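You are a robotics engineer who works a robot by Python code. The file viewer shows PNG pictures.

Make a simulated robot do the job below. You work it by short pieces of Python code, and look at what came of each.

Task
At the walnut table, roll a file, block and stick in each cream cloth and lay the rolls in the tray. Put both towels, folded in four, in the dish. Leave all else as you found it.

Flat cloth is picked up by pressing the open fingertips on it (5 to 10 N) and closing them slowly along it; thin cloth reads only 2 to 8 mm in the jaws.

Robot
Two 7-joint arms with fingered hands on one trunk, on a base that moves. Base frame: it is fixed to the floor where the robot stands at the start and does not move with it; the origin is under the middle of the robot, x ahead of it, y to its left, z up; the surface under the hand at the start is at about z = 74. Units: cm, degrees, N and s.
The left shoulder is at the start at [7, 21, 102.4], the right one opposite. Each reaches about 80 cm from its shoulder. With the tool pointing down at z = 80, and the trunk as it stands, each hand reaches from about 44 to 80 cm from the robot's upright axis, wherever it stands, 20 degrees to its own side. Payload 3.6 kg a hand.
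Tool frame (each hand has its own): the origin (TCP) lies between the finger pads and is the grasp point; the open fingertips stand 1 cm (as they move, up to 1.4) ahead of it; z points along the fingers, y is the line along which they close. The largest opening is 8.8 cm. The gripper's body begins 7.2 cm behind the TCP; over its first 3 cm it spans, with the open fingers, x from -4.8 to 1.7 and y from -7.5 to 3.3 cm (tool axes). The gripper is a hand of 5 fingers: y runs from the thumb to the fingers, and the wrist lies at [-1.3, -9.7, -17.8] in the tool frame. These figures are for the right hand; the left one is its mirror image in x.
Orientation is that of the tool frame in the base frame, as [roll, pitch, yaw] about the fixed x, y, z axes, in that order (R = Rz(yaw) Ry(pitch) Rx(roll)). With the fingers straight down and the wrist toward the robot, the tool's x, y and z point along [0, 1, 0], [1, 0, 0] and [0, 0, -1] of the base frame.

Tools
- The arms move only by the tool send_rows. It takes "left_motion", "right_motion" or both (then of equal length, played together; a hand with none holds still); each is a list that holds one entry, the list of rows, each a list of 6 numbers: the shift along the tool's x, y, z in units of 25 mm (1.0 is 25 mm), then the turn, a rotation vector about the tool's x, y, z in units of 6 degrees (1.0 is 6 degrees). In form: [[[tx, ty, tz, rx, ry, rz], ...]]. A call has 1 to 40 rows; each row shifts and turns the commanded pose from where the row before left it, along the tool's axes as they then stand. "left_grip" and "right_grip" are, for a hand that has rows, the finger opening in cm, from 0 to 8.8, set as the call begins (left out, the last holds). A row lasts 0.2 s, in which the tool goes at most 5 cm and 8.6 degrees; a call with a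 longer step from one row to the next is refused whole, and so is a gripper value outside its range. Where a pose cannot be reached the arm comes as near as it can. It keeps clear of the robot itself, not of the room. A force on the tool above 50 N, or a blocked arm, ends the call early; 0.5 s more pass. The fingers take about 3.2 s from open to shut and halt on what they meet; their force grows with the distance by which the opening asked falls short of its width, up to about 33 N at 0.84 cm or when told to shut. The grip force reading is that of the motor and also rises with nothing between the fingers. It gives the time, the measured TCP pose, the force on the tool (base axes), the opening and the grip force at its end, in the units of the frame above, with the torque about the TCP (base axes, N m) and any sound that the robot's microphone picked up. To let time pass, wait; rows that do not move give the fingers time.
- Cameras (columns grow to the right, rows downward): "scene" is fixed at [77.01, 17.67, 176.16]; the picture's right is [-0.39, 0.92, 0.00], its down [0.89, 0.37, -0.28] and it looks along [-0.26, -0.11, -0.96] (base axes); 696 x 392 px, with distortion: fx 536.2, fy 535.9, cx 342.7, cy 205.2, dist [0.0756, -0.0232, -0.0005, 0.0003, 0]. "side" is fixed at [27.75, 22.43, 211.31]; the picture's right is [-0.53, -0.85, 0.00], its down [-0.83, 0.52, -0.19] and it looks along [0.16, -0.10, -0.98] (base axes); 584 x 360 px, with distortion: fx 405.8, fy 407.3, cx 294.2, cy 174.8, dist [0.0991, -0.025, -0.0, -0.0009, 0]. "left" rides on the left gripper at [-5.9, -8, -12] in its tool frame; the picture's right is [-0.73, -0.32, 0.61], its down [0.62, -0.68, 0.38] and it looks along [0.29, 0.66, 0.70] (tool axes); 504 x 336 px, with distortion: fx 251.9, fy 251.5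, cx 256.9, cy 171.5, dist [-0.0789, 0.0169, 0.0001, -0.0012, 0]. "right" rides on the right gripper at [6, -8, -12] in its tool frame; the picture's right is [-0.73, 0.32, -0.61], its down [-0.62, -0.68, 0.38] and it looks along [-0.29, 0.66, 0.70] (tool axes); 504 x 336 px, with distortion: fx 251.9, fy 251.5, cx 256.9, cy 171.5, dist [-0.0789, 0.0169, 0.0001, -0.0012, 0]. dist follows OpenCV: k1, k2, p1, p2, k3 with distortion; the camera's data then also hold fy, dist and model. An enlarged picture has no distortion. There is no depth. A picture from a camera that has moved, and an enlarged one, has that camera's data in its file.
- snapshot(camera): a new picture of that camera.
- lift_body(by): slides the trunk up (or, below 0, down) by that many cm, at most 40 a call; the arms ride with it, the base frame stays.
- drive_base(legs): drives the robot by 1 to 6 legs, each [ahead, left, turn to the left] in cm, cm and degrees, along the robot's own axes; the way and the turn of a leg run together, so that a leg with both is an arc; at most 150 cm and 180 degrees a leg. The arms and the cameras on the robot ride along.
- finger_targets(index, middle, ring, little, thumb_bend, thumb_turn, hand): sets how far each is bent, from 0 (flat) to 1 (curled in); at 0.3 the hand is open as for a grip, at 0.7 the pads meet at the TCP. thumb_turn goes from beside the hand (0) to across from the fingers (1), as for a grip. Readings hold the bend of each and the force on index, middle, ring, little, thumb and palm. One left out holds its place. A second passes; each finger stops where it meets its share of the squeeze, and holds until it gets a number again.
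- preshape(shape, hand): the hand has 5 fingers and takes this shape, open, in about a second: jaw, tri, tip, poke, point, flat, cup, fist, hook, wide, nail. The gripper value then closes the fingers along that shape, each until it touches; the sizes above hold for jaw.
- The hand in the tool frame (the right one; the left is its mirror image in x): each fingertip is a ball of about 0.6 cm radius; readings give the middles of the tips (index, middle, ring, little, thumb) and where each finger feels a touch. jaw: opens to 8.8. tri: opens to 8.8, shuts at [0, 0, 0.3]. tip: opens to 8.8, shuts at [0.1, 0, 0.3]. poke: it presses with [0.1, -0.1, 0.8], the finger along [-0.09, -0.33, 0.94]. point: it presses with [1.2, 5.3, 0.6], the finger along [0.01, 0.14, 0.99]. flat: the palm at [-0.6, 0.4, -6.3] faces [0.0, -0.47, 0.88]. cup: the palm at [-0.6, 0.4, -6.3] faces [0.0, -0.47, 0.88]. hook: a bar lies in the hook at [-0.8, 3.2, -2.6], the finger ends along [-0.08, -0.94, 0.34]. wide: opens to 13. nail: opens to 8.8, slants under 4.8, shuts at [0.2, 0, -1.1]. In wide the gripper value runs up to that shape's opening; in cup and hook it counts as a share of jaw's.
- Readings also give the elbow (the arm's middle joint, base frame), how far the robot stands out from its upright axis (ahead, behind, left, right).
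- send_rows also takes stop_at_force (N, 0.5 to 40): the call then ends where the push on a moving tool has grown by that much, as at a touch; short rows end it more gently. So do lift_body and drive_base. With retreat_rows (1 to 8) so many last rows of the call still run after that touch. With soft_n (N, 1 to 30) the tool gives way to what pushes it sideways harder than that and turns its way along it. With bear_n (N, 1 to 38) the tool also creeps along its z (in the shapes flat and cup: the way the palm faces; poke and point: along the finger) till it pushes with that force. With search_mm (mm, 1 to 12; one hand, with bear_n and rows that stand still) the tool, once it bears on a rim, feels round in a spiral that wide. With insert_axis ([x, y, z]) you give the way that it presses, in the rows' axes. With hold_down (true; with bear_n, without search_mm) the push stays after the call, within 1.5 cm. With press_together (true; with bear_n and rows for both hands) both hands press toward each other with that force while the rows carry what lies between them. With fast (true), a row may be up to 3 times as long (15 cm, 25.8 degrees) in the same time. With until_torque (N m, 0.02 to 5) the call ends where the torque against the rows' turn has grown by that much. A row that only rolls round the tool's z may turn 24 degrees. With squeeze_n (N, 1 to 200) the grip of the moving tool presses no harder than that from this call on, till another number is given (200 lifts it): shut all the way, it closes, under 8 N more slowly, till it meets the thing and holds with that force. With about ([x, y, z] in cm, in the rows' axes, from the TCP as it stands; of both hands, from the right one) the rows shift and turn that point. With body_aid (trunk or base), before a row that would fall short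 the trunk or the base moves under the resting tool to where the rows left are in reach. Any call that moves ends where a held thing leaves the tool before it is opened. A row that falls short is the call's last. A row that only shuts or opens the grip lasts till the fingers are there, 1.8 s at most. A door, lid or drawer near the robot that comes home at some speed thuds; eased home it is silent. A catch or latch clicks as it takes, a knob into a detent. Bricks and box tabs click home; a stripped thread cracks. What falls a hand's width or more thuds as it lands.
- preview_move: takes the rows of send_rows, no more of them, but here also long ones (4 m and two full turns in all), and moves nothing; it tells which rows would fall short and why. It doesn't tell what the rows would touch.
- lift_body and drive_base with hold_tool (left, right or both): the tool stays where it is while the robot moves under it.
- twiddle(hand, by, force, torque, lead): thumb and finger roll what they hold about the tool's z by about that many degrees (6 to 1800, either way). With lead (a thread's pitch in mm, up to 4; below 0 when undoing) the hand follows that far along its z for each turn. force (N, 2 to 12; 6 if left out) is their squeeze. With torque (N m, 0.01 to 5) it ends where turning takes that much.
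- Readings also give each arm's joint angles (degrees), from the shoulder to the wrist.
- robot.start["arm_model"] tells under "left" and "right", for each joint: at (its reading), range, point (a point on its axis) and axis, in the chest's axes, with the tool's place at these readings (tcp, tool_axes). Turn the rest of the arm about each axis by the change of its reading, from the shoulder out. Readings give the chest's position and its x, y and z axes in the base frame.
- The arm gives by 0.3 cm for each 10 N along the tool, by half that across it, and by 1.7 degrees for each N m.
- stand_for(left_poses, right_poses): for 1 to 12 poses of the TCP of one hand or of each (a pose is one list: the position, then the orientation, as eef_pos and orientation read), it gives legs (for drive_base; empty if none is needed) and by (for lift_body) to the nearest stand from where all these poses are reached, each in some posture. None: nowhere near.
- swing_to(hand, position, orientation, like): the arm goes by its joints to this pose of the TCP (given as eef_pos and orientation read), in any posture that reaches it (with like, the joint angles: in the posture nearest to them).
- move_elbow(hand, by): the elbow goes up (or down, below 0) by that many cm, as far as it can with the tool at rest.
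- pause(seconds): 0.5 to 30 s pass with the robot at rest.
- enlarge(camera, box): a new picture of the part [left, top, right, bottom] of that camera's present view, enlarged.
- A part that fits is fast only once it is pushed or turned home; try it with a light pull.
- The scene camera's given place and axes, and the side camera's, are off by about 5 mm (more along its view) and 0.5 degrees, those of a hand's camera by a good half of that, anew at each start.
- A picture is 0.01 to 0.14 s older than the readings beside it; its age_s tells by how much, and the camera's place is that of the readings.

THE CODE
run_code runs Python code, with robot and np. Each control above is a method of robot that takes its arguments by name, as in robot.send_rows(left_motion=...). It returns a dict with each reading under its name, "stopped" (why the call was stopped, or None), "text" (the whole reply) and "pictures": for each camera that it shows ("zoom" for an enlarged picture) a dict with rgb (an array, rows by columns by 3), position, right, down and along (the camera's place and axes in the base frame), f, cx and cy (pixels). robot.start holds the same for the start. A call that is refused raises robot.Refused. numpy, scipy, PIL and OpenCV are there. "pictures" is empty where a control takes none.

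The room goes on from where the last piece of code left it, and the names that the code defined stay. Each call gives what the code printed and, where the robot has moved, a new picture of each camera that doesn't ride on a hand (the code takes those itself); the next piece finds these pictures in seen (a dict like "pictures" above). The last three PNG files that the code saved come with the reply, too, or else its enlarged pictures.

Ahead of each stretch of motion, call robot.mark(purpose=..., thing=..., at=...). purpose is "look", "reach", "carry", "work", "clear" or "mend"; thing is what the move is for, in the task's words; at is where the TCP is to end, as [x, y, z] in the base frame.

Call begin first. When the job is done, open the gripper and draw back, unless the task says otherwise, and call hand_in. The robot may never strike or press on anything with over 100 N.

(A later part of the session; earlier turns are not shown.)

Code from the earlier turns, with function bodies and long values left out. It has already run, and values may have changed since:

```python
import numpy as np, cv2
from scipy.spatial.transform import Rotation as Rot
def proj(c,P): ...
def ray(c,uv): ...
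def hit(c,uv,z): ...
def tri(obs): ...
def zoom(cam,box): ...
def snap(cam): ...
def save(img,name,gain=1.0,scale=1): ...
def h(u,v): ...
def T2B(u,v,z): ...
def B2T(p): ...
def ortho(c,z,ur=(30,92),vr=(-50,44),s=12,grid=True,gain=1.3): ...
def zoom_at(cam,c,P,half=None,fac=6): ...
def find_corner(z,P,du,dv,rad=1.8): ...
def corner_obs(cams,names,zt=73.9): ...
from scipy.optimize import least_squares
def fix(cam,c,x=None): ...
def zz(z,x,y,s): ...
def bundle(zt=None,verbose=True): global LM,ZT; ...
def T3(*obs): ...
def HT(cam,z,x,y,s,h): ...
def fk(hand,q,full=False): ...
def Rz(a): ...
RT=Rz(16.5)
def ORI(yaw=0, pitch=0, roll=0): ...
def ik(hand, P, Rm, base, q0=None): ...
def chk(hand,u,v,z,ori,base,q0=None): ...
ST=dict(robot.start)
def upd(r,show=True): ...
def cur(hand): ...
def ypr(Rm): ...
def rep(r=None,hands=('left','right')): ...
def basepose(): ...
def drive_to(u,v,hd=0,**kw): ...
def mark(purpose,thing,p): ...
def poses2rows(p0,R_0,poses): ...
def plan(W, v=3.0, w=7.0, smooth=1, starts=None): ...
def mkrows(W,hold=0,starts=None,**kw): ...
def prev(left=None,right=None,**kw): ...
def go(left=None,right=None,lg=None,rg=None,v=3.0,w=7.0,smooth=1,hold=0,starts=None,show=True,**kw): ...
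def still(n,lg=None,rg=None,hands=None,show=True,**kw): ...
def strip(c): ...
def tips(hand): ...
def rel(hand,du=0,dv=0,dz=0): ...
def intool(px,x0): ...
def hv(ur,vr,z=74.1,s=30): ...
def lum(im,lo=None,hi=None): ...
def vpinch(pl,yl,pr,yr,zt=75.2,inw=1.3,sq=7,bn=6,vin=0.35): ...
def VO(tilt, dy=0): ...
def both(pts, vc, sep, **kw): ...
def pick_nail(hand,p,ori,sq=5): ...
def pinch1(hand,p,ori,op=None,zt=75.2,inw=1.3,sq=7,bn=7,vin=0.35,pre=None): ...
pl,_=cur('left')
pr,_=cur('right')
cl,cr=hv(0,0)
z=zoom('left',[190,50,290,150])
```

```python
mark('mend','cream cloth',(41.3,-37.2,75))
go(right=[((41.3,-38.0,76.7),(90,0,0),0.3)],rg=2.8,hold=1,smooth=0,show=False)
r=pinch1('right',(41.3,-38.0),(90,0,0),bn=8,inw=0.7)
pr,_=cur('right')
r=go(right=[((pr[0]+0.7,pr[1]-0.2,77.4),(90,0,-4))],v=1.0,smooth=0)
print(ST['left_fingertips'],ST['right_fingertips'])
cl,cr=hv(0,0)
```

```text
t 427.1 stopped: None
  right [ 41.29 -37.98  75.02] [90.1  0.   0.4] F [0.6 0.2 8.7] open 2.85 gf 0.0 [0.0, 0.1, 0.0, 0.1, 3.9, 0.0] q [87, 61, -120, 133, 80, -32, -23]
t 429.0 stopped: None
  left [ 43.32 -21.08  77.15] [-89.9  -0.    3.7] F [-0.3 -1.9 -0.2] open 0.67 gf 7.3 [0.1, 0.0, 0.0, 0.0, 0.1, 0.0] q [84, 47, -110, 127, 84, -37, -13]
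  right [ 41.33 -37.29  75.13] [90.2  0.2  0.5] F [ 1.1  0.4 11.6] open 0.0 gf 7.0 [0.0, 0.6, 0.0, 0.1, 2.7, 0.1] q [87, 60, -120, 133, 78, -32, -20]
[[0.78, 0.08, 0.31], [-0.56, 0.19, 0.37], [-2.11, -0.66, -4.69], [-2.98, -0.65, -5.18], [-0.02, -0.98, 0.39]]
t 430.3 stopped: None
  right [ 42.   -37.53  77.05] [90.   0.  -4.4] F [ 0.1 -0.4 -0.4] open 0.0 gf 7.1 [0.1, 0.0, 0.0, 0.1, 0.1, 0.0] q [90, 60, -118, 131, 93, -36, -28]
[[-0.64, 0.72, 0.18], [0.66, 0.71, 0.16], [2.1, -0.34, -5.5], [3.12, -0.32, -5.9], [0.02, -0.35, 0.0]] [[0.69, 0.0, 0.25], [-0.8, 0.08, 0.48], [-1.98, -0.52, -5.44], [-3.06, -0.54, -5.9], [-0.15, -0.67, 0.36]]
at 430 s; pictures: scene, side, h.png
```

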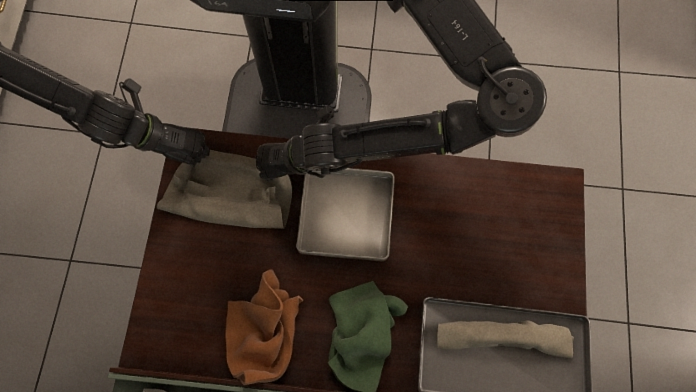

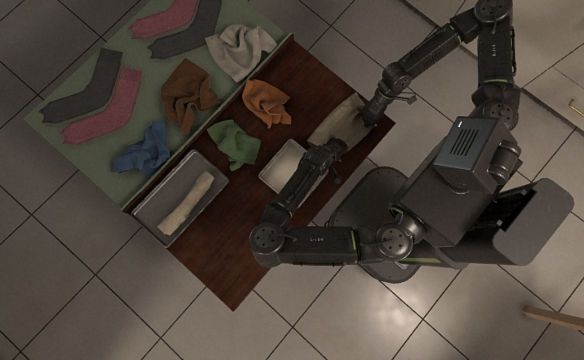

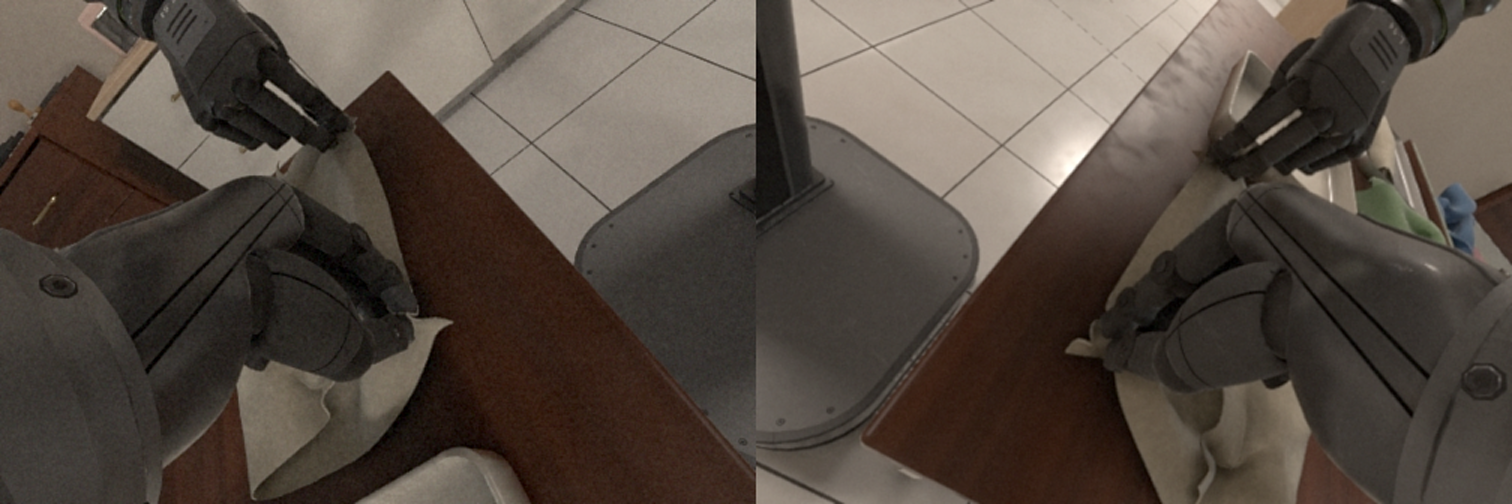

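```python
mark('work','cream cloth',(58,-30.2,75.9))
L=[((45.6,-21.4,80.2),(-90,0,10)),((50,-21.8,82.2),(-90,0,16)),((54.6,-22,81.0),(-90,0,23)),((57.2,-22,78.0),(-90,0,28)),((57.9,-22,75.9),(-90,0,28),0.7)]
R=[((44.8,-37.8,80.5),(90,0,-10)),((49.8,-38.2,82.8),(90,0,-16)),((54.7,-38.4,81.5),(90,0,-23)),((57.4,-38.4,78.2),(90,0,-28)),((58.1,-38.4,75.9),(90,0,-28),0.7)]
t=prev(left=L,right=R,v=1.3)
if t['text'].startswith('every'):
    r=go(left=L,right=R,v=1.3)
    print(ST['left_fingertips'],ST['right_fingertips'])
    cl,cr=hv(0,0)
    sc=snap('scene'); sd=snap('side')
    save(ortho(fix('side',sd),75.5,ur=(40,66),vr=(-46,-14),s=22),'o2.png')
    z=zoom('scene',[145,170,315,265]);save(lum(z['rgb']),'z1.png')
```

```text
21 rows; every row is in reach
left fingertips at the last pose, as now bent (base frame): [[61.4, -5.5, 76.0], [62.5, -5.2, 75.4], [65.9, -3.0, 79.8], [66.9, -2.7, 79.7], [61.7, -4.4, 75.9]]
right fingertips at the last pose, as now bent (base frame): [[65.9, -20.5, 75.9], [67.1, -20.1, 75.0], [70.9, -19.6, 79.7], [72.1, -19.3, 79.6], [66.8, -21.0, 75.5]]
t 435.4 stopped: None
  left [ 57.93 -22.03  75.86] [-90.    0.1  28. ] F [-1.  -1.6  0.7] open 0.67 gf 6.8 [0.1, 0.0, 0.0, 0.1, 0.0, 0.0] q [75, 24, -95, 66, 129, -71, -52]
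  right [ 58.17 -38.46  75.87] [ 90.    0.1 -27.7] F [ 0.4 -0.3  1. ] open 0.0 gf 7.1 [0.0, 0.0, 0.0, 0.0, 0.1, 0.0] q [80, 33, -104, 68, 137, -72, -62]
[[-0.64, 0.72, 0.18], [0.66, 0.71, 0.16], [2.1, -0.34, -5.5], [3.12, -0.32, -5.9], [0.02, -0.35, 0.0]] [[0.69, 0.0, 0.25], [-0.8, 0.08, 0.48], [-2.08, -0.32, -5.5], [-3.05, -0.6, -5.88], [-0.15, -0.67, 0.36]]
at 435 s; pictures: scene, side, h.png, o2.png, z1.png
```

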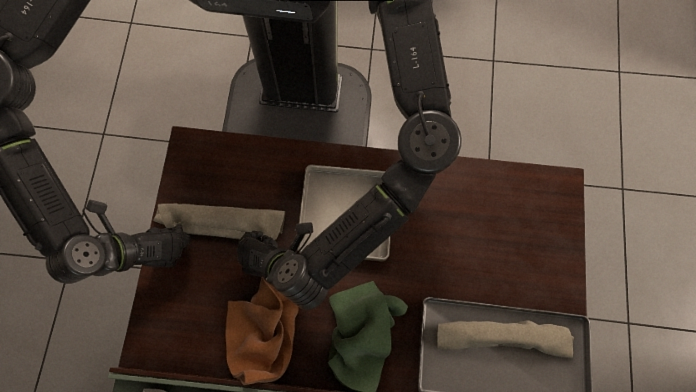

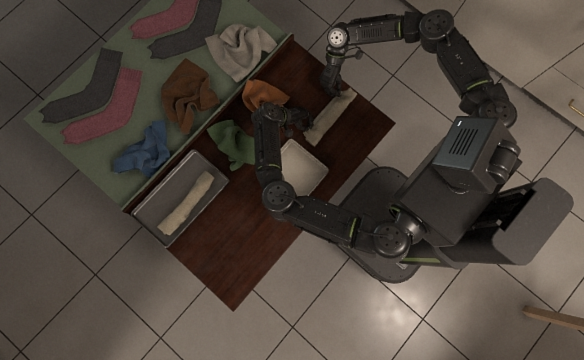

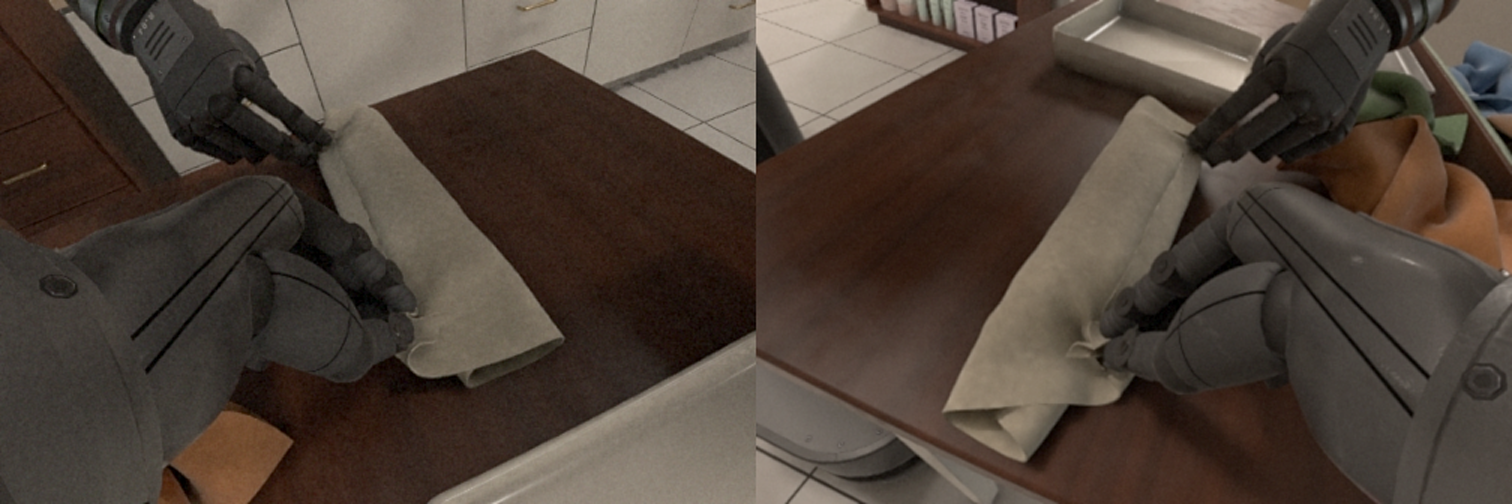

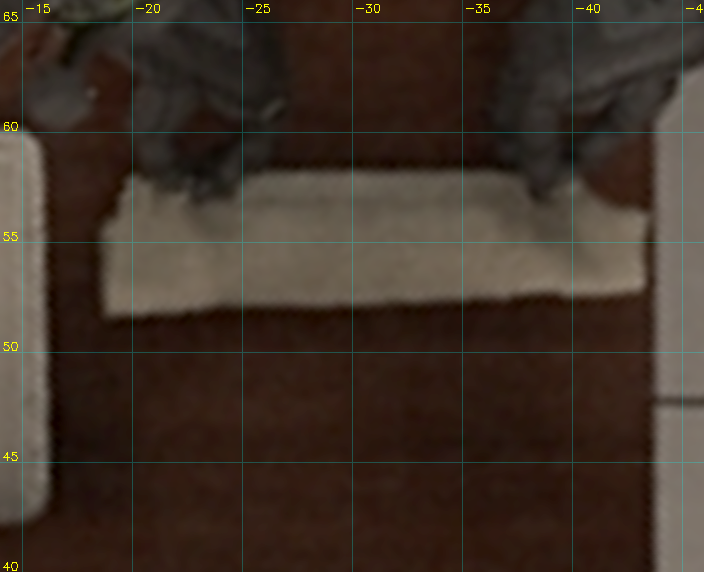

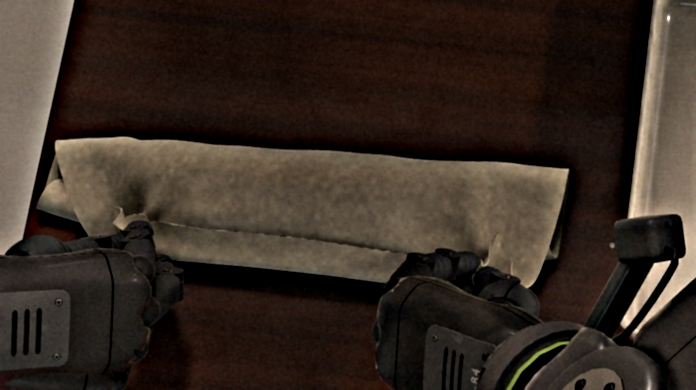

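```python
mark('clear','cream cloth',(61,-30.2,81))
W=both([(58.9,75.7,-28,0.25)],-30.2,16.4)
r=go(**W,lg=2.4,rg=2.4,smooth=0,hold=1,show=False)
L=[((60.6,-22,76.4),(-90,0,26),0.8),((61.3,-21.5,79),(-90,0,18),1.5),((59,-17,84),(-85,0,5))]
R=[((60.8,-38.4,76.4),(90,0,-26),0.8),((61.5,-38.6,79),(90,0,-18),1.5),((59,-38,83),(75,0,0))]
t=prev(left=L,right=R)
r=go(left=L,right=R)
cl,cr=hv(0,0)
sc=snap('scene'); sd=snap('side')
save(ortho(fix('side',sd),75.5,ur=(40,66),vr=(-46,-14),s=22),'o2.png')
z=zoom('scene',[145,170,315,265]);save(lum(z['rgb']),'z1.png')
```

```text
10 rows; every row is in reach
left fingertips at the last pose, as now bent (base frame): [[61.4, -1.5, 83.7], [62.7, -0.9, 83.6], [63.5, 2.0, 88.4], [64.4, 2.4, 88.9], [60.7, 2.2, 83.7]]
right fingertips at the last pose, as now bent (base frame): [[66.5, -17.9, 82.7], [68.0, -17.8, 82.7], [69.5, -20.2, 87.7], [70.4, -20.2, 88.3], [67.4, -21.6, 82.8]]
t 439.3 stopped: None
  left [ 59.03 -17.    83.9 ] [-85.   -0.1   5.2] F [ 0.8 -0.9 -0.4] open 2.41 gf 0.1 [0.0, 0.0, 0.0, 0.1, 0.1, 0.0] q [88, 44, -98, 96, 116, -54, -42]
  right [ 59.04 -37.95  83.04] [75.  -0.2  0.2] F [ 0.6 -0.5  0.1] open 2.48 gf 0.0 [0.0, 0.0, 0.1, 0.1, 0.0, 0.0] q [98, 50, -112, 105, 110, -39, -32]
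at 439 s; pictures: scene, side, h.png, o2.png, z1.png
```

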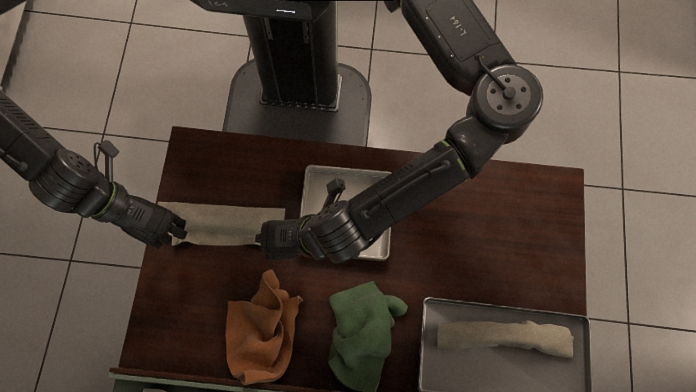

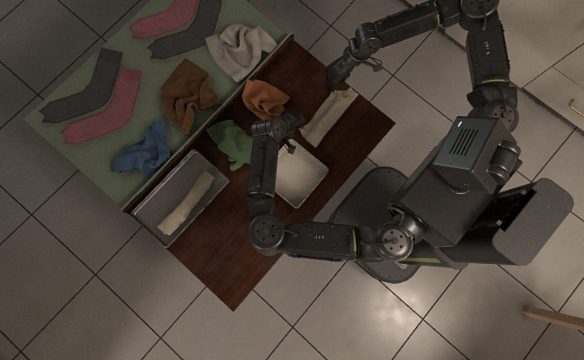

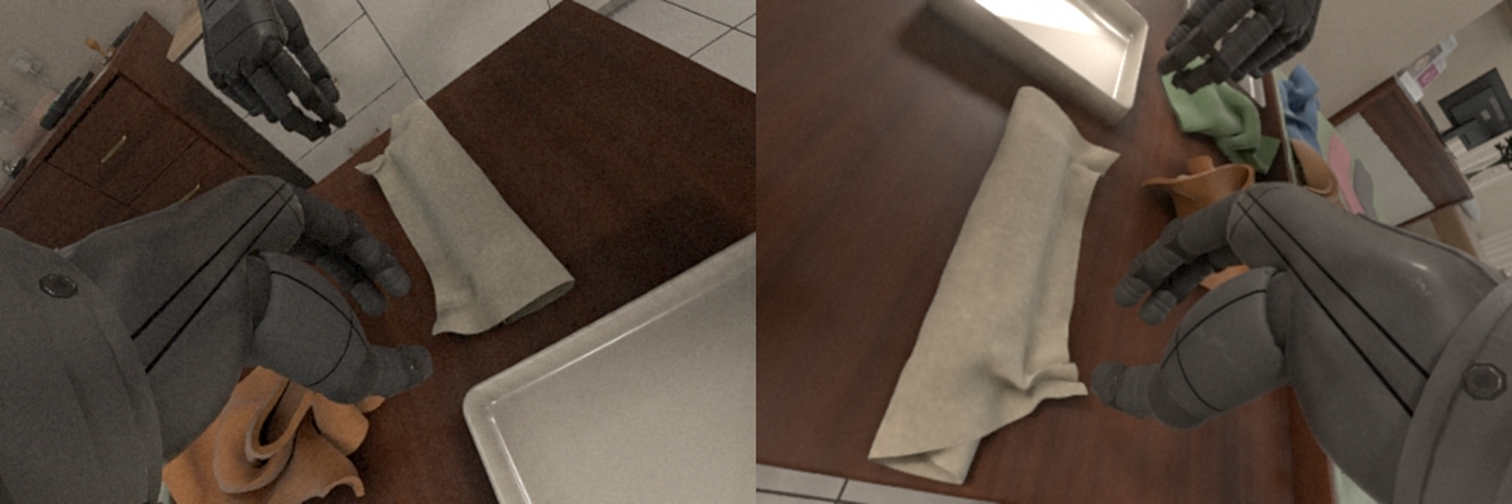

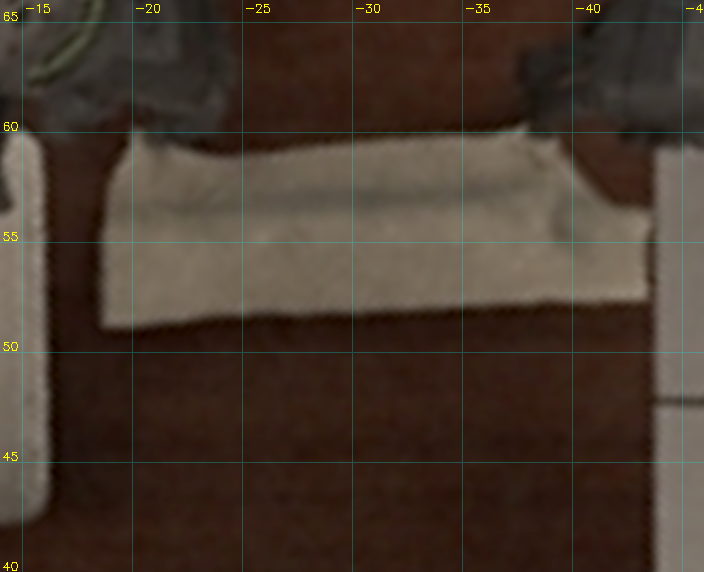

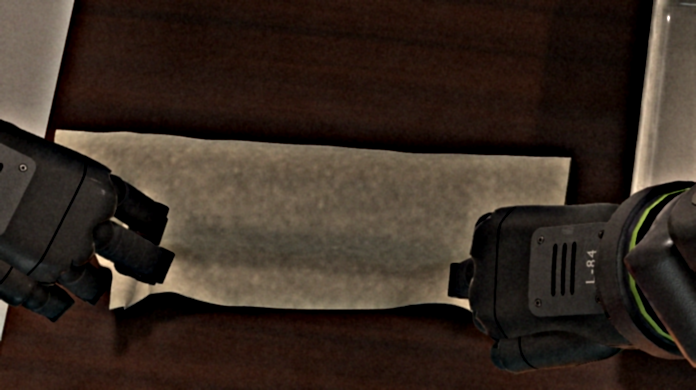

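```python
print('corner L near',T3(('left',cl,574,282,1.5),('right',cr,1026-756,87,1.5)))
print('corner R near',T3(('left',cl,420,98,1.5),('right',cr,868-756,458,1.5)))
print('tail R',T3(('left',cl,356,168,1.5),('right',cr,1087-756,393,1.5)))
print('tail L',T3(('left',cl,433,334,1.5),('right',cr,1119-756,155,1.5)))
b0=basepose()
for hand in ('left','right'):
    q0=ST[hand+'_joint_angles'] if hand+'_joint_angles' in ST else None
    for ro in (0,8,-8): chk(hand,54,-30.5,75.7,(3,0,ro),(b0[0],b0[1],0,b0[3]),q0)
for base in [(9.6,20,0,107.5),(6,20,0,104),(9.6,24,0,104)]:
    print(base)
    for hand in ('left','right'):
        for pt in (0,15): chk(hand,77.5,24,76.8,(0,pt,0),base)
print([k for k in ST])
sc=snap('scene'); sd=snap('side')
save(ortho(fix('side',sd),75.5,ur=(60,92),vr=(4,44),s=20),'o2.png')
save(ortho(fix('scene',sc),75.5,ur=(60,92),vr=(4,44),s=20),'o1.png')
```

```text
corner L near (array([ 51.5 , -18.63,  75.12]), [1.1, 0.9])
corner R near (array([ 52.72, -43.97,  74.64]), [0.3, 0.7])
tail R (array([ 61.43, -38.99,  75.97]), [0.4, 0.7])
tail L (array([ 60.28, -19.9 ,  75.62]), [0.1, 0.1])
left (54, -30.5, 75.7) (3, 0, 0) err 0.0 0.0 [  99.    3. -125.  109.   50.  -71.  125.] elbow [ 47.  -6. 110.]
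left (54, -30.5, 75.7) (3, 0, 8) err 0.0 0.0 [  92.   11. -120.  112.   40.  -71.  125.] elbow [ 47.  -2. 107.]
left (54, -30.5, 75.7) (3, 0, -8) err 0.0 0.0 [ 103.   -5. -129.  104.   60.  -71.  122.] elbow [ 46. -10. 113.]
right (54, -30.5, 75.7) (3, 0, 0) err 0.0 0.0 [  94.   25. -122.  121.   37.  -71.  112.] elbow [ 45. -58. 108.]
right (54, -30.5, 75.7) (3, 0, 8) err 0.0 0.0 [ 102.   14. -130.  118.   45.  -71.  116.] elbow [ 46. -53. 112.]
right (54, -30.5, 75.7) (3, 0, -8) err 0.0 0.0 [  85.   33. -114.  122.   31.  -68.  108.] elbow [ 43. -62. 104.]
(9.6, 20, 0, 107.5)
left (77.5, 24, 76.8) (0, 0, 0) err 0.0 0.0 [  89.    8. -119.   57.   68.  -45.   68.] elbow [ 47.  43. 106.]
left (77.5, 24, 76.8) (0, 15, 0) err 0.0 0.0 [  83.   -3. -110.   27.   92.  -57.   34.] elbow [ 47.  37. 103.]
right (77.5, 24, 76.8) (0, 0, 0) err 0.0 0.0 [  84.   -6. -113.   41.   69.  -49.   64.] elbow [ 46.   5. 103.]
right (77.5, 24, 76.8) (0, 15, 0) err 1.0 3.4 [ 79. -17. -98.  12.  80. -57.  34.] elbow [ 44.  11. 102.]
(6, 20, 0, 104)
left (77.5, 24, 76.8) (0, 0, 0) err 0.0 0.0 [  89.    2. -116.   41.   80.  -45.   52.] elbow [ 44.  40. 102.]
left (77.5, 24, 76.8) (0, 15, 0) err 1.1 3.9 [  84.   -9. -107.   11.   96.  -57.   24.] elbow [ 42.  33. 100.]
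right (77.5, 24, 76.8) (0, 0, 0) err 0.3 1.0 [  81.  -17. -100.   13.   72.  -48.   41.] elbow [41. 11. 99.]
right (77.5, 24, 76.8) (0, 15, 0) err 2.3 7.9 [ 82. -16. -99.  11.  82. -55.  33.] elbow [ 41.  10. 100.]
(9.6, 24, 0, 104)
left (77.5, 24, 76.8) (0, 0, 0) err 0.0 0.0 [  92.    3. -117.   54.   72.  -49.   67.] elbow [ 47.  44. 104.]
left (77.5, 24, 76.8) (0, 15, 0) err 0.1 0.2 [  84.  -13. -107.   14.   94.  -61.   30.] elbow [ 45.  36. 100.]
right (77.5, 24, 76.8) (0, 0, 0) err 0.0 0.0 [  90.    3. -113.   54.   69.  -51.   66.] elbow [ 47.   4. 103.]
right (77.5, 24, 76.8) (0, 15, 0) err 0.1 0.2 [  84.  -13. -101.   13.   87.  -62.   30.] elbow [ 45.  12. 100.]
['stopped', 'text', 'time_s', 'left_eef_pos', 'left_orientation', 'left_wrist_force', 'left_wrist_torque', 'left_opening', 'left_finger_force', 'left_shape', 'left_bend', 'left_finger forces', 'left_fingertips', 'left_joint angles', 'left_elbow', 'right_eef_pos', 'right_orientation', 'right_wrist_force', 'right_wrist_torque', 'right_opening', 'right_finger_force', 'right_shape', 'right_bend', 'right_finger forces', 'right_fingertips', 'right_joint angles', 'right_elbow', 'trunk travel left (down, up)', 'robot x, y, heading', 'stands out', 'chest position', 'chest axes', 'pictures', 'arm_model', "left joints allow a turn about the tool's z of", "right joints allow a turn about the tool's z of", 'left_touch', 'stopped in row 5 (left hand)', 'left_mean force', 'right_mean force', 'stopped in row 4 (left hand)', 'stopped in row 6 (left hand)', 'right_touch', 'stopped in row 4 (right hand)', 'stopped in row 6 (right hand)', 'stopped in row 7 (right hand)']
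at 439 s; pictures: o2.png, o1.png
```

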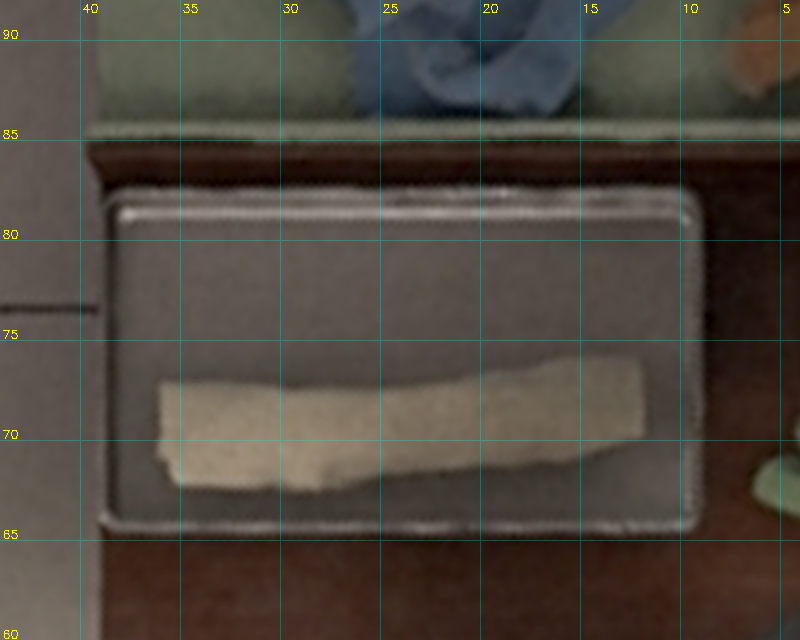

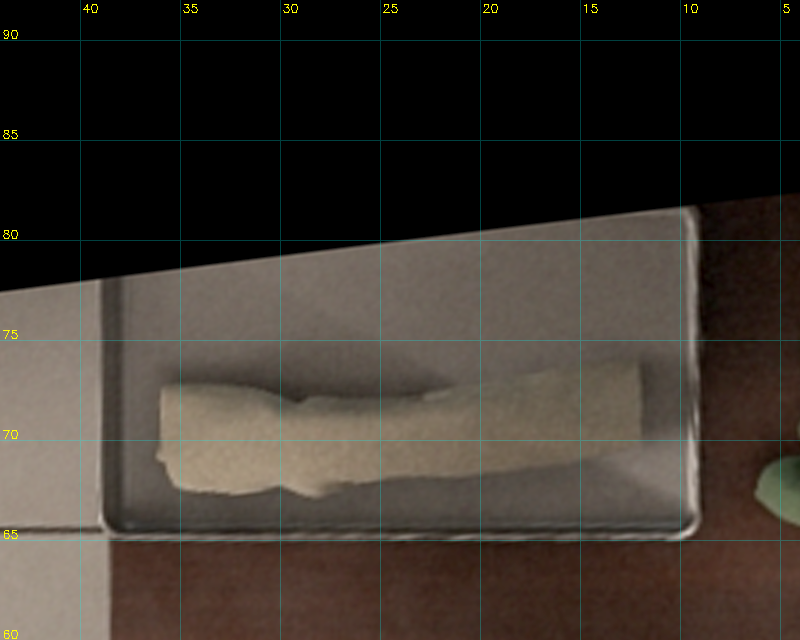

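```python
mark('reach','roll',(53.7,-31,75.8))
upd(robot.preshape(shape='jaw',hand='left'),False)
L=[((56,-24,84),(-40,0,0)),((53.7,-31,82),(3,0,0)),((53.7,-31,79.5),(3,0,0),1.2)]
R=[((57,-46,87),(65,0,0)),((55,-52,89),(55,0,0)),((55,-53,89),(55,0,0))]
t=prev(left=L,right=R)
if t['text'].startswith('every'):
    r=go(left=L,right=R,lg=4.8)
    print(tips('left'))
    cl,cr=hv(0,0)
    sc=snap('scene'); sd=snap('side')
    save(ortho(fix('side',sd),75.5,ur=(40,66),vr=(-46,-14),s=22),'o2.png')
    save(ortho(fix('scene',sc),75.5,ur=(40,66),vr=(-46,-14),s=22),'o1.png')
```

```text
17 rows; every row is in reach
left fingertips at the last pose, as now bent (base frame): [[65.2, -13.2, 79.2], [64.7, -11.9, 79.1], [63.6, -10.8, 79.3], [62.9, -9.7, 80.6], [55.7, -16.1, 79.3]]
right fingertips at the last pose, as now bent (base frame): [[67.6, -33.3, 88.6], [69.0, -33.7, 88.6], [69.6, -36.5, 93.7], [70.4, -36.8, 94.2], [67.2, -37.0, 88.8]]
t 444.3 stopped: None
  left [ 53.71 -31.01  79.37] [ 3.  -0.2 -0.2] F [-0.3 -1.1 -0.2] open 4.74 gf 0.1 [0.1, 0.0, 0.0, 0.1, 0.0, 0.0] q [101, 5, -119, 112, 53, -76, 122]
  right [ 55.03 -53.09  88.95] [54.9 -0.2 -0. ] F [ 0.3 -0.9 -0.2] open 2.48 gf 0.1 [0.0, 0.0, 0.1, 0.1, 0.0, 0.1] q [113, 79, -117, 117, 106, -50, -24]
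[[ 56.75334817 -31.2828191   79.03904487]
 [ 56.58427059 -29.97001524  79.08330298]
 [ 56.58115834 -28.58913268  79.32836149]
 [ 56.71968989 -27.29399257  80.44358394]
 [ 50.65134961 -31.2119692   79.0091484 ]]
at 444 s; pictures: scene, side, h.png, o2.png, o1.png
```

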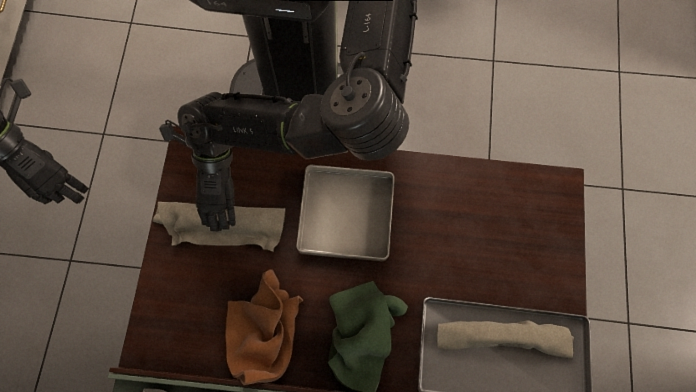

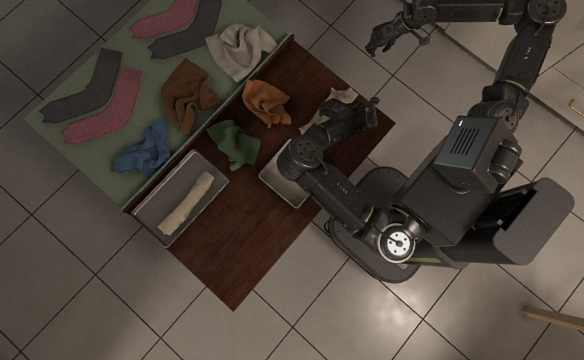

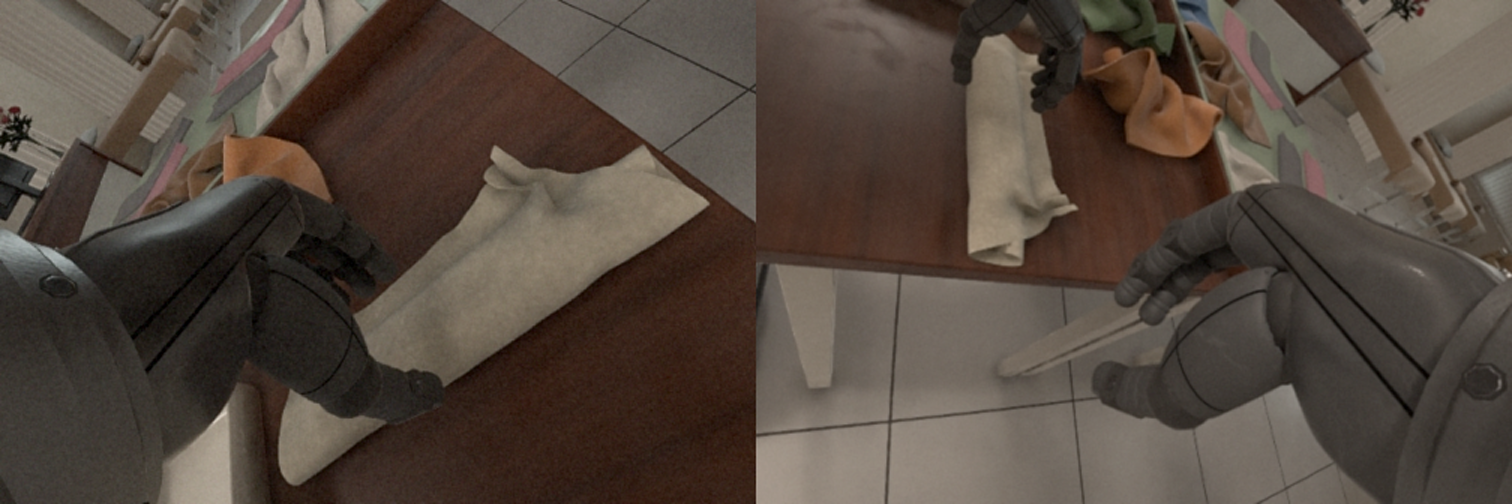

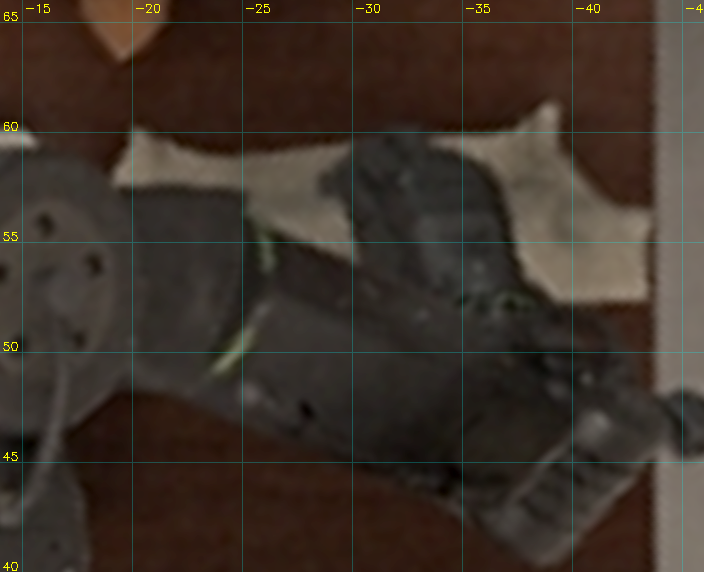

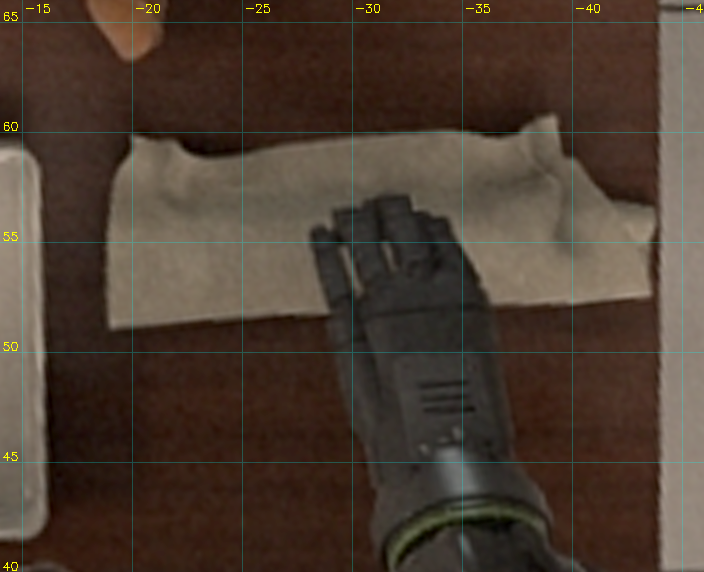

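```python
r=go(left=[((53.95,-31,77.3),(3,0,0),1.0),((53.95,-31,75.7),(3,0,0),0.4)],smooth=0,stop_at_force=4)
r=still(3,lg=0,squeeze_n=7)
print(tips('left'),ST.get('left_touch'))
mark('carry','roll',(77.5,24,76.8))
p,_=cur('left')
r=go(left=[((p[0],p[1],78),(3,0,0),0.7),((p[0]+0.5,p[1],81),(3,0,0),1.2)])
print(tips('left'))
cl,cr=hv(0,0)
```

```text
t 446.7 stopped: None
  left [ 54.03 -30.98  75.87] [ 2.9 -0.4 -0.2] F [ 0.5 -1.2  2.3] open 4.81 gf 0.0 [0.1, 0.0, 0.1, 0.0, 0.0, 0.0] q [96, 4, -122, 109, 49, -75, 123]
t 449.7 stopped: None
  left [ 54.14 -30.97  76.04] [ 3.  -0.6 -0.2] F [ 3.2 -0.2  8.1] open 1.81 gf 6.9 [0.3, 0.0, 0.9, 0.1, 3.0, 0.1] q [96, 4, -122, 109, 49, -75, 123]
[[ 55.5434827  -31.44897428  75.68244894]
 [ 55.40765257 -29.97354431  75.53699594]
 [ 55.05438641 -28.48155815  75.98941204]
 [ 54.56671963 -27.39904408  76.97882823]
 [ 51.40655339 -31.25552497  75.7707287 ]] [[-0.53, 0.78, 0.49], None, [2.29, 0.51, 0.15], None, [-0.07, -2.24, 0.43]]
t 451.8 stopped: None
  left [ 54.53 -31.03  80.69] [2.9 0.4 0.1] F [ 0.7 -0.7 -1.3] open 1.74 gf 6.6 [2.7, 0.3, 0.8, 0.0, 4.0, 0.0] q [106, 4, -121, 112, 58, -72, 121]
[[ 55.76103744 -31.59554709  80.23273371]
 [ 55.665749   -30.10844814  80.24027254]
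 [ 55.32443849 -28.66330577  80.55960101]
 [ 54.83930666 -27.42421788  81.73037354]
 [ 51.79284482 -31.30552431  80.469449  ]]
at 452 s; pictures: scene, side, h.png
```

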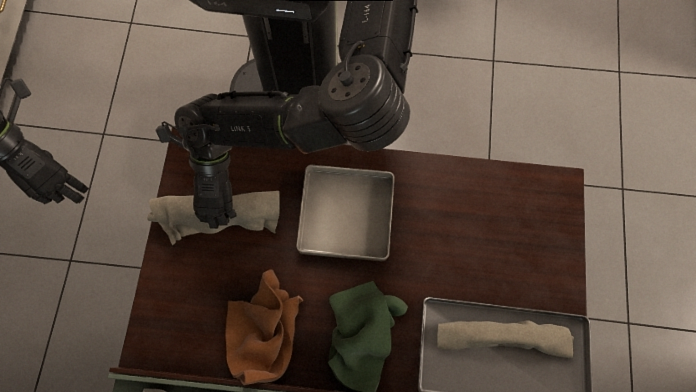

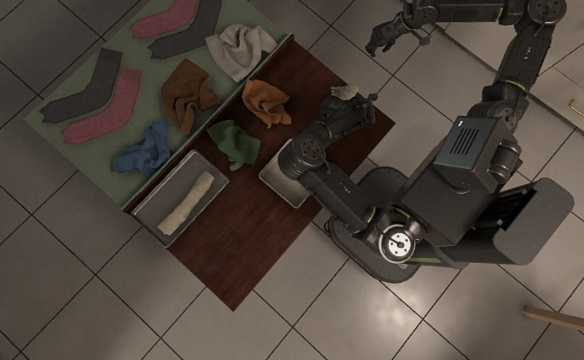

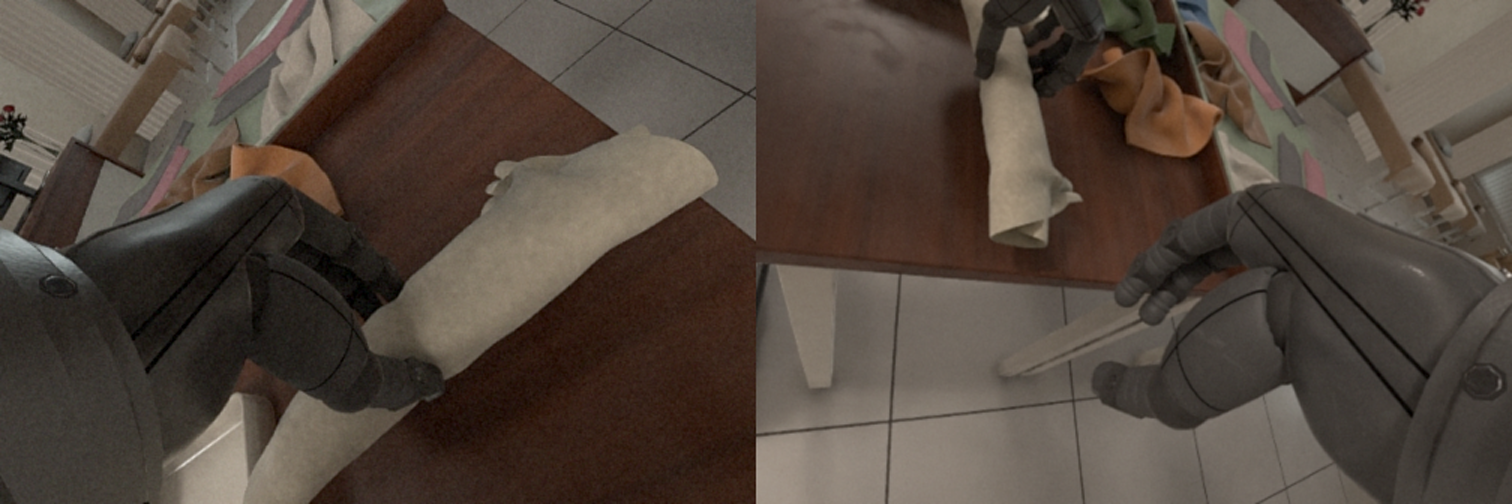

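```python
z=zoom('right',[135,100,235,180]);save(lum(z['rgb']),'z1.png')
z=zoom('scene',[140,175,290,260]);save(lum(z['rgb']),'z2.png')
print('tail R',T3(('left',cl,488,190,1.5),('right',cr,1082-756,200,1.5)))
print('end near',T3(('left',cl,718,180,1.5),('right',cr,990-756,237,1.5)))
```

```text
tail R (array([ 62.35, -37.16,  74.86]), [2.5, 1.7])
end near (array([ 53.09, -43.97,  77.89]), [0.9, 0.5])
at 454 s; pictures: z1.png, z2.png
```

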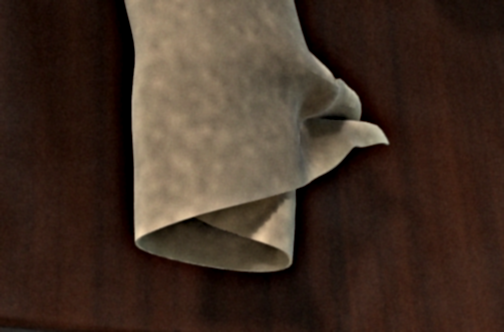

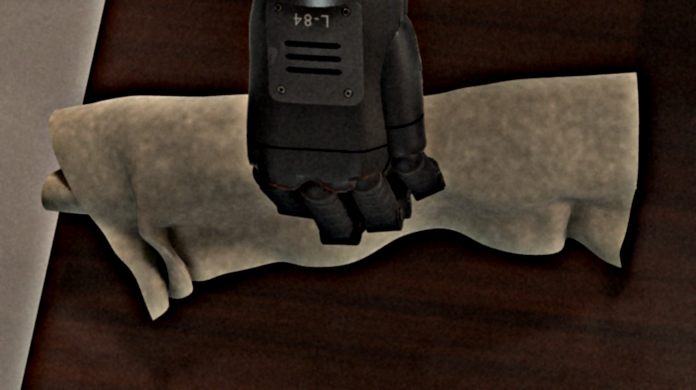

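```python
for base in [(10.5,4,0,107.5),(10.5,10,0,107.5),(10.5,10,0,101),(10.5,16,0,101),(10.5,10,0,96)]:
    print(base)
    for (u,z,pt) in ((74.5,80,32),(76.5,77.5,30),(77.7,76.8,20)): chk('left',u,24,z,(0,pt,0),base,[89,8,-119,57,68,-45,68])
print(ST['stands out'],ST['trunk travel left (down, up)'])
```

```text
(10.5, 4, 0, 107.5)
left (74.5, 24, 80) (0, 32, 0) err 0.0 0.0 [  89.   16. -114.   34.  109.  -72.   17.] elbow [ 48.  31. 106.]
left (76.5, 24, 77.5) (0, 30, 0) err 0.2 0.7 [  82.    6. -103.   12.  101.  -72.    6.] elbow [ 48.  25. 103.]
left (77.7, 24, 76.8) (0, 20, 0) err 0.0 0.0 [  84.   18. -104.   38.   92.  -60.   22.] elbow [ 47.  32. 104.]
(10.5, 10, 0, 107.5)
left (74.5, 24, 80) (0, 32, 0) err 0.0 0.0 [  89.    8. -116.   31.  111.  -72.   21.] elbow [ 48.  33. 106.]
left (76.5, 24, 77.5) (0, 30, 0) err 0.3 1.2 [  82.    0. -103.   12.   99.  -72.   12.] elbow [ 48.  28. 103.]
left (77.7, 24, 76.8) (0, 20, 0) err 0.0 0.0 [  84.   11. -104.   36.   91.  -61.   27.] elbow [ 48.  34. 103.]
(10.5, 10, 0, 101)
left (74.5, 24, 80) (0, 32, 0) err 0.0 0.0 [ 101.    7. -132.   36.  128.  -72.   20.] elbow [ 48.  33. 105.]
left (76.5, 24, 77.5) (0, 30, 0) err 0.0 0.2 [  92.    1. -132.   18.  129.  -74.   13.] elbow [ 48.  29. 100.]
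left (77.7, 24, 76.8) (0, 20, 0) err 0.0 0.0 [  91.   14. -104.   43.   92.  -66.   30.] elbow [ 48.  36. 101.]
(10.5, 16, 0, 101)
left (74.5, 24, 80) (0, 32, 0) err 0.0 0.1 [  99.   -3. -137.   27.  135.  -74.   21.] elbow [ 48.  34. 104.]
left (76.5, 24, 77.5) (0, 30, 0) err 0.4 1.4 [  91.   -7. -130.   12.  128.  -75.   16.] elbow [ 48.  31. 100.]
left (77.7, 24, 76.8) (0, 20, 0) err 0.0 0.0 [  90.    5. -103.   35.   91.  -68.   32.] elbow [ 48.  37. 100.]
(10.5, 10, 0, 96)
left (74.5, 24, 80) (0, 32, 0) err 0.0 0.1 [ 106.    6. -138.   35.  136.  -76.   18.] elbow [ 47.  32. 103.]
left (76.5, 24, 77.5) (0, 30, 0) err 0.1 0.3 [  99.    1. -137.   21.  136.  -77.   13.] elbow [48. 30. 99.]
left (77.7, 24, 76.8) (0, 20, 0) err 0.0 0.0 [  95.   15. -103.   44.   94.  -71.   29.] elbow [48. 36. 98.]
[50.0, 27.0, 28.0, 58.0] [-61.0, 33.0]
at 454 s; pictures: none, as the robot has not moved
```

```python
sc=snap('scene');save(ortho(fix('scene',sc),80,ur=(44,66),vr=(-46,-14),s=22),'o1.png')
mark('carry','roll',(77.3,24.3,76.8))
r=go(left=[((56,-28,85),(3,3,0))],v=2)
drive_to(10.2,9.5)
cl,cr=hv(0,0)
rep()
```

```text
t 458.0 stopped: None
  left [ 55.95 -27.94  85.02] [3.3 3.2 0.2] F [ 0.  -0.6 -1.3] open 1.74 gf 7.4 [2.6, 0.2, 0.7, 0.1, 4.1, 0.0] q [110, 12, -118, 114, 65, -70, 112]
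t 460.8 stopped: None
  left [56.41  8.51 85.01] [3.7 3.2 0.2] F [-0.3 -0.9 -0.6] open 1.74 gf 7.4 [2.7, 0.2, 0.8, 0.0, 4.1, 0.0] q [110, 12, -118, 114, 65, -70, 112]
  right [ 55.62 -16.67  88.98] [55.3 -0.1  0. ] F [ 0.7 -1.4  1.3] open 2.48 gf 0.1 [0.1, 0.0, 0.1, 0.0, 0.0, 0.0] q [113, 79, -116, 117, 106, -50, -24]
base [ 10.35   9.99   0.4  107.33]
t 460.8 stopped: None
  left [56.41  8.51 85.01] [3.7 3.2 0.2] F [-0.3 -0.9 -0.6] open 1.74 gf 7.4 [2.7, 0.2, 0.8, 0.0, 4.1, 0.0] q [110, 12, -118, 114, 65, -70, 112]
  right [ 55.62 -16.67  88.98] [55.3 -0.1  0. ] F [ 0.7 -1.4  1.3] open 2.48 gf 0.1 [0.1, 0.0, 0.1, 0.0, 0.0, 0.0] q [113, 79, -116, 117, 106, -50, -24]
at 461 s; pictures: scene, side, o1.png, h.png
```

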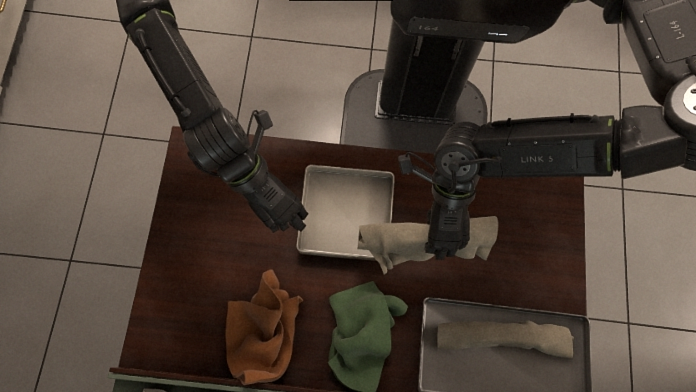

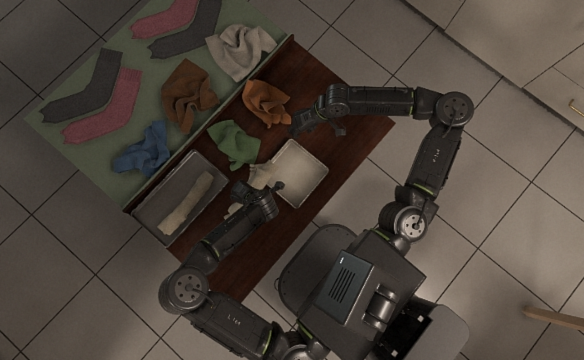

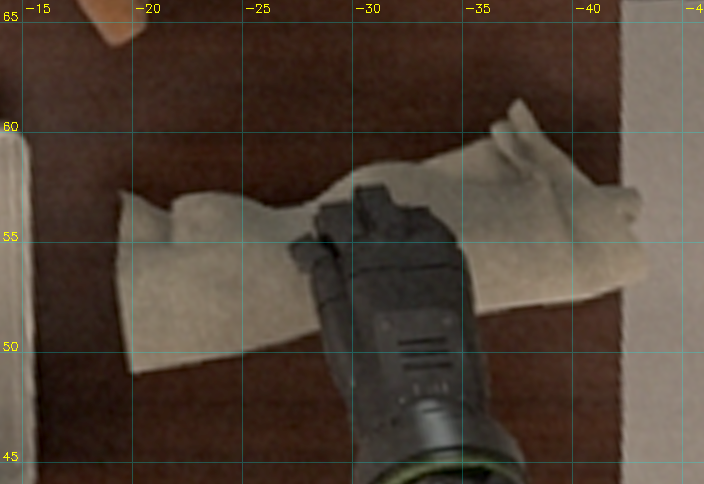

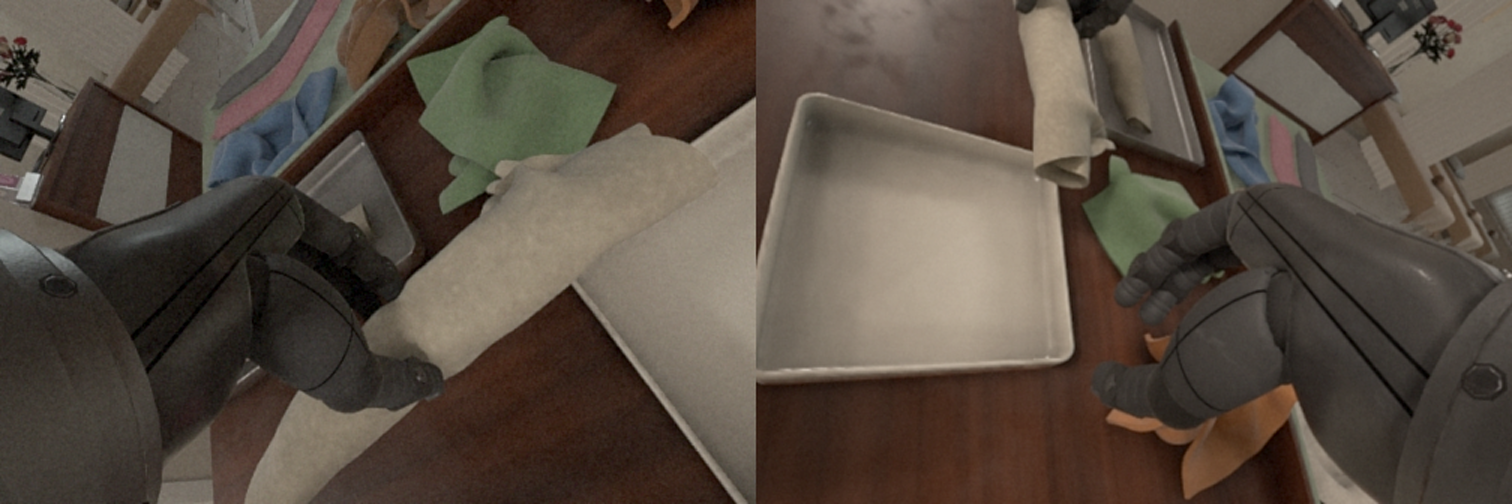

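```python
def ang(Rm,x0=(0,0,0)):
    s=least_squares(lambda a: Rot.from_matrix(ORI(*a).T@Rm).as_rotvec(),np.array(x0,float));return tuple(np.round(s.x,1))
def tipped(yaw,axyaw,th):
    ax=RT@Rz(axyaw)@np.array([0,1.,0])
    return ang(Rot.from_rotvec(ax*np.radians(th)).as_matrix()@ORI(yaw,0,0),(yaw,th,0))
for th in (10,20,30): print(tipped(-5,2,th))
L=[((66,18,85),tipped(-2,5,14)),((74,24.3,84),tipped(-5,2,28)),((75.3,24.3,81.5),tipped(-5,2,30),1.2)]
t=prev(left=L)
if t['text'].startswith('every'):
    r=go(left=L,v=2.5)
    cl,cr=hv(0,0)
    sc=snap('scene'); sd=snap('side')
    save(ortho(fix('side',sd),79,ur=(60,92),vr=(4,44),s=20),'o2.png')
    z=zoom('scene',[410,280,610,392]);save(lum(z['rgb']),'z2.png')
```

```text
(np.float64(-5.1), np.float64(9.9), np.float64(1.2))
(np.float64(-5.4), np.float64(19.8), np.float64(2.5))
(np.float64(-6.1), np.float64(29.8), np.float64(4.0))
13 rows; every row is in reach
left fingertips at the last pose, as now bent (base frame): [[66.2, 44.2, 80.6], [65.8, 45.7, 80.6], [65.5, 47.1, 80.8], [65.4, 48.5, 81.9], [62.9, 44.1, 82.6]]
t 466.4 stopped: None
  left [75.33 24.34 81.53] [-6.2 29.8  4. ] F [-0.8 -2.4 -0.1] open 1.74 gf 7.1 [2.6, 0.2, 1.0, 0.1, 4.5, 0.0] q [90, 11, -108, 33, 106, -72, 16]
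at 467 s; pictures: scene, side, h.png, o2.png, z2.png
```

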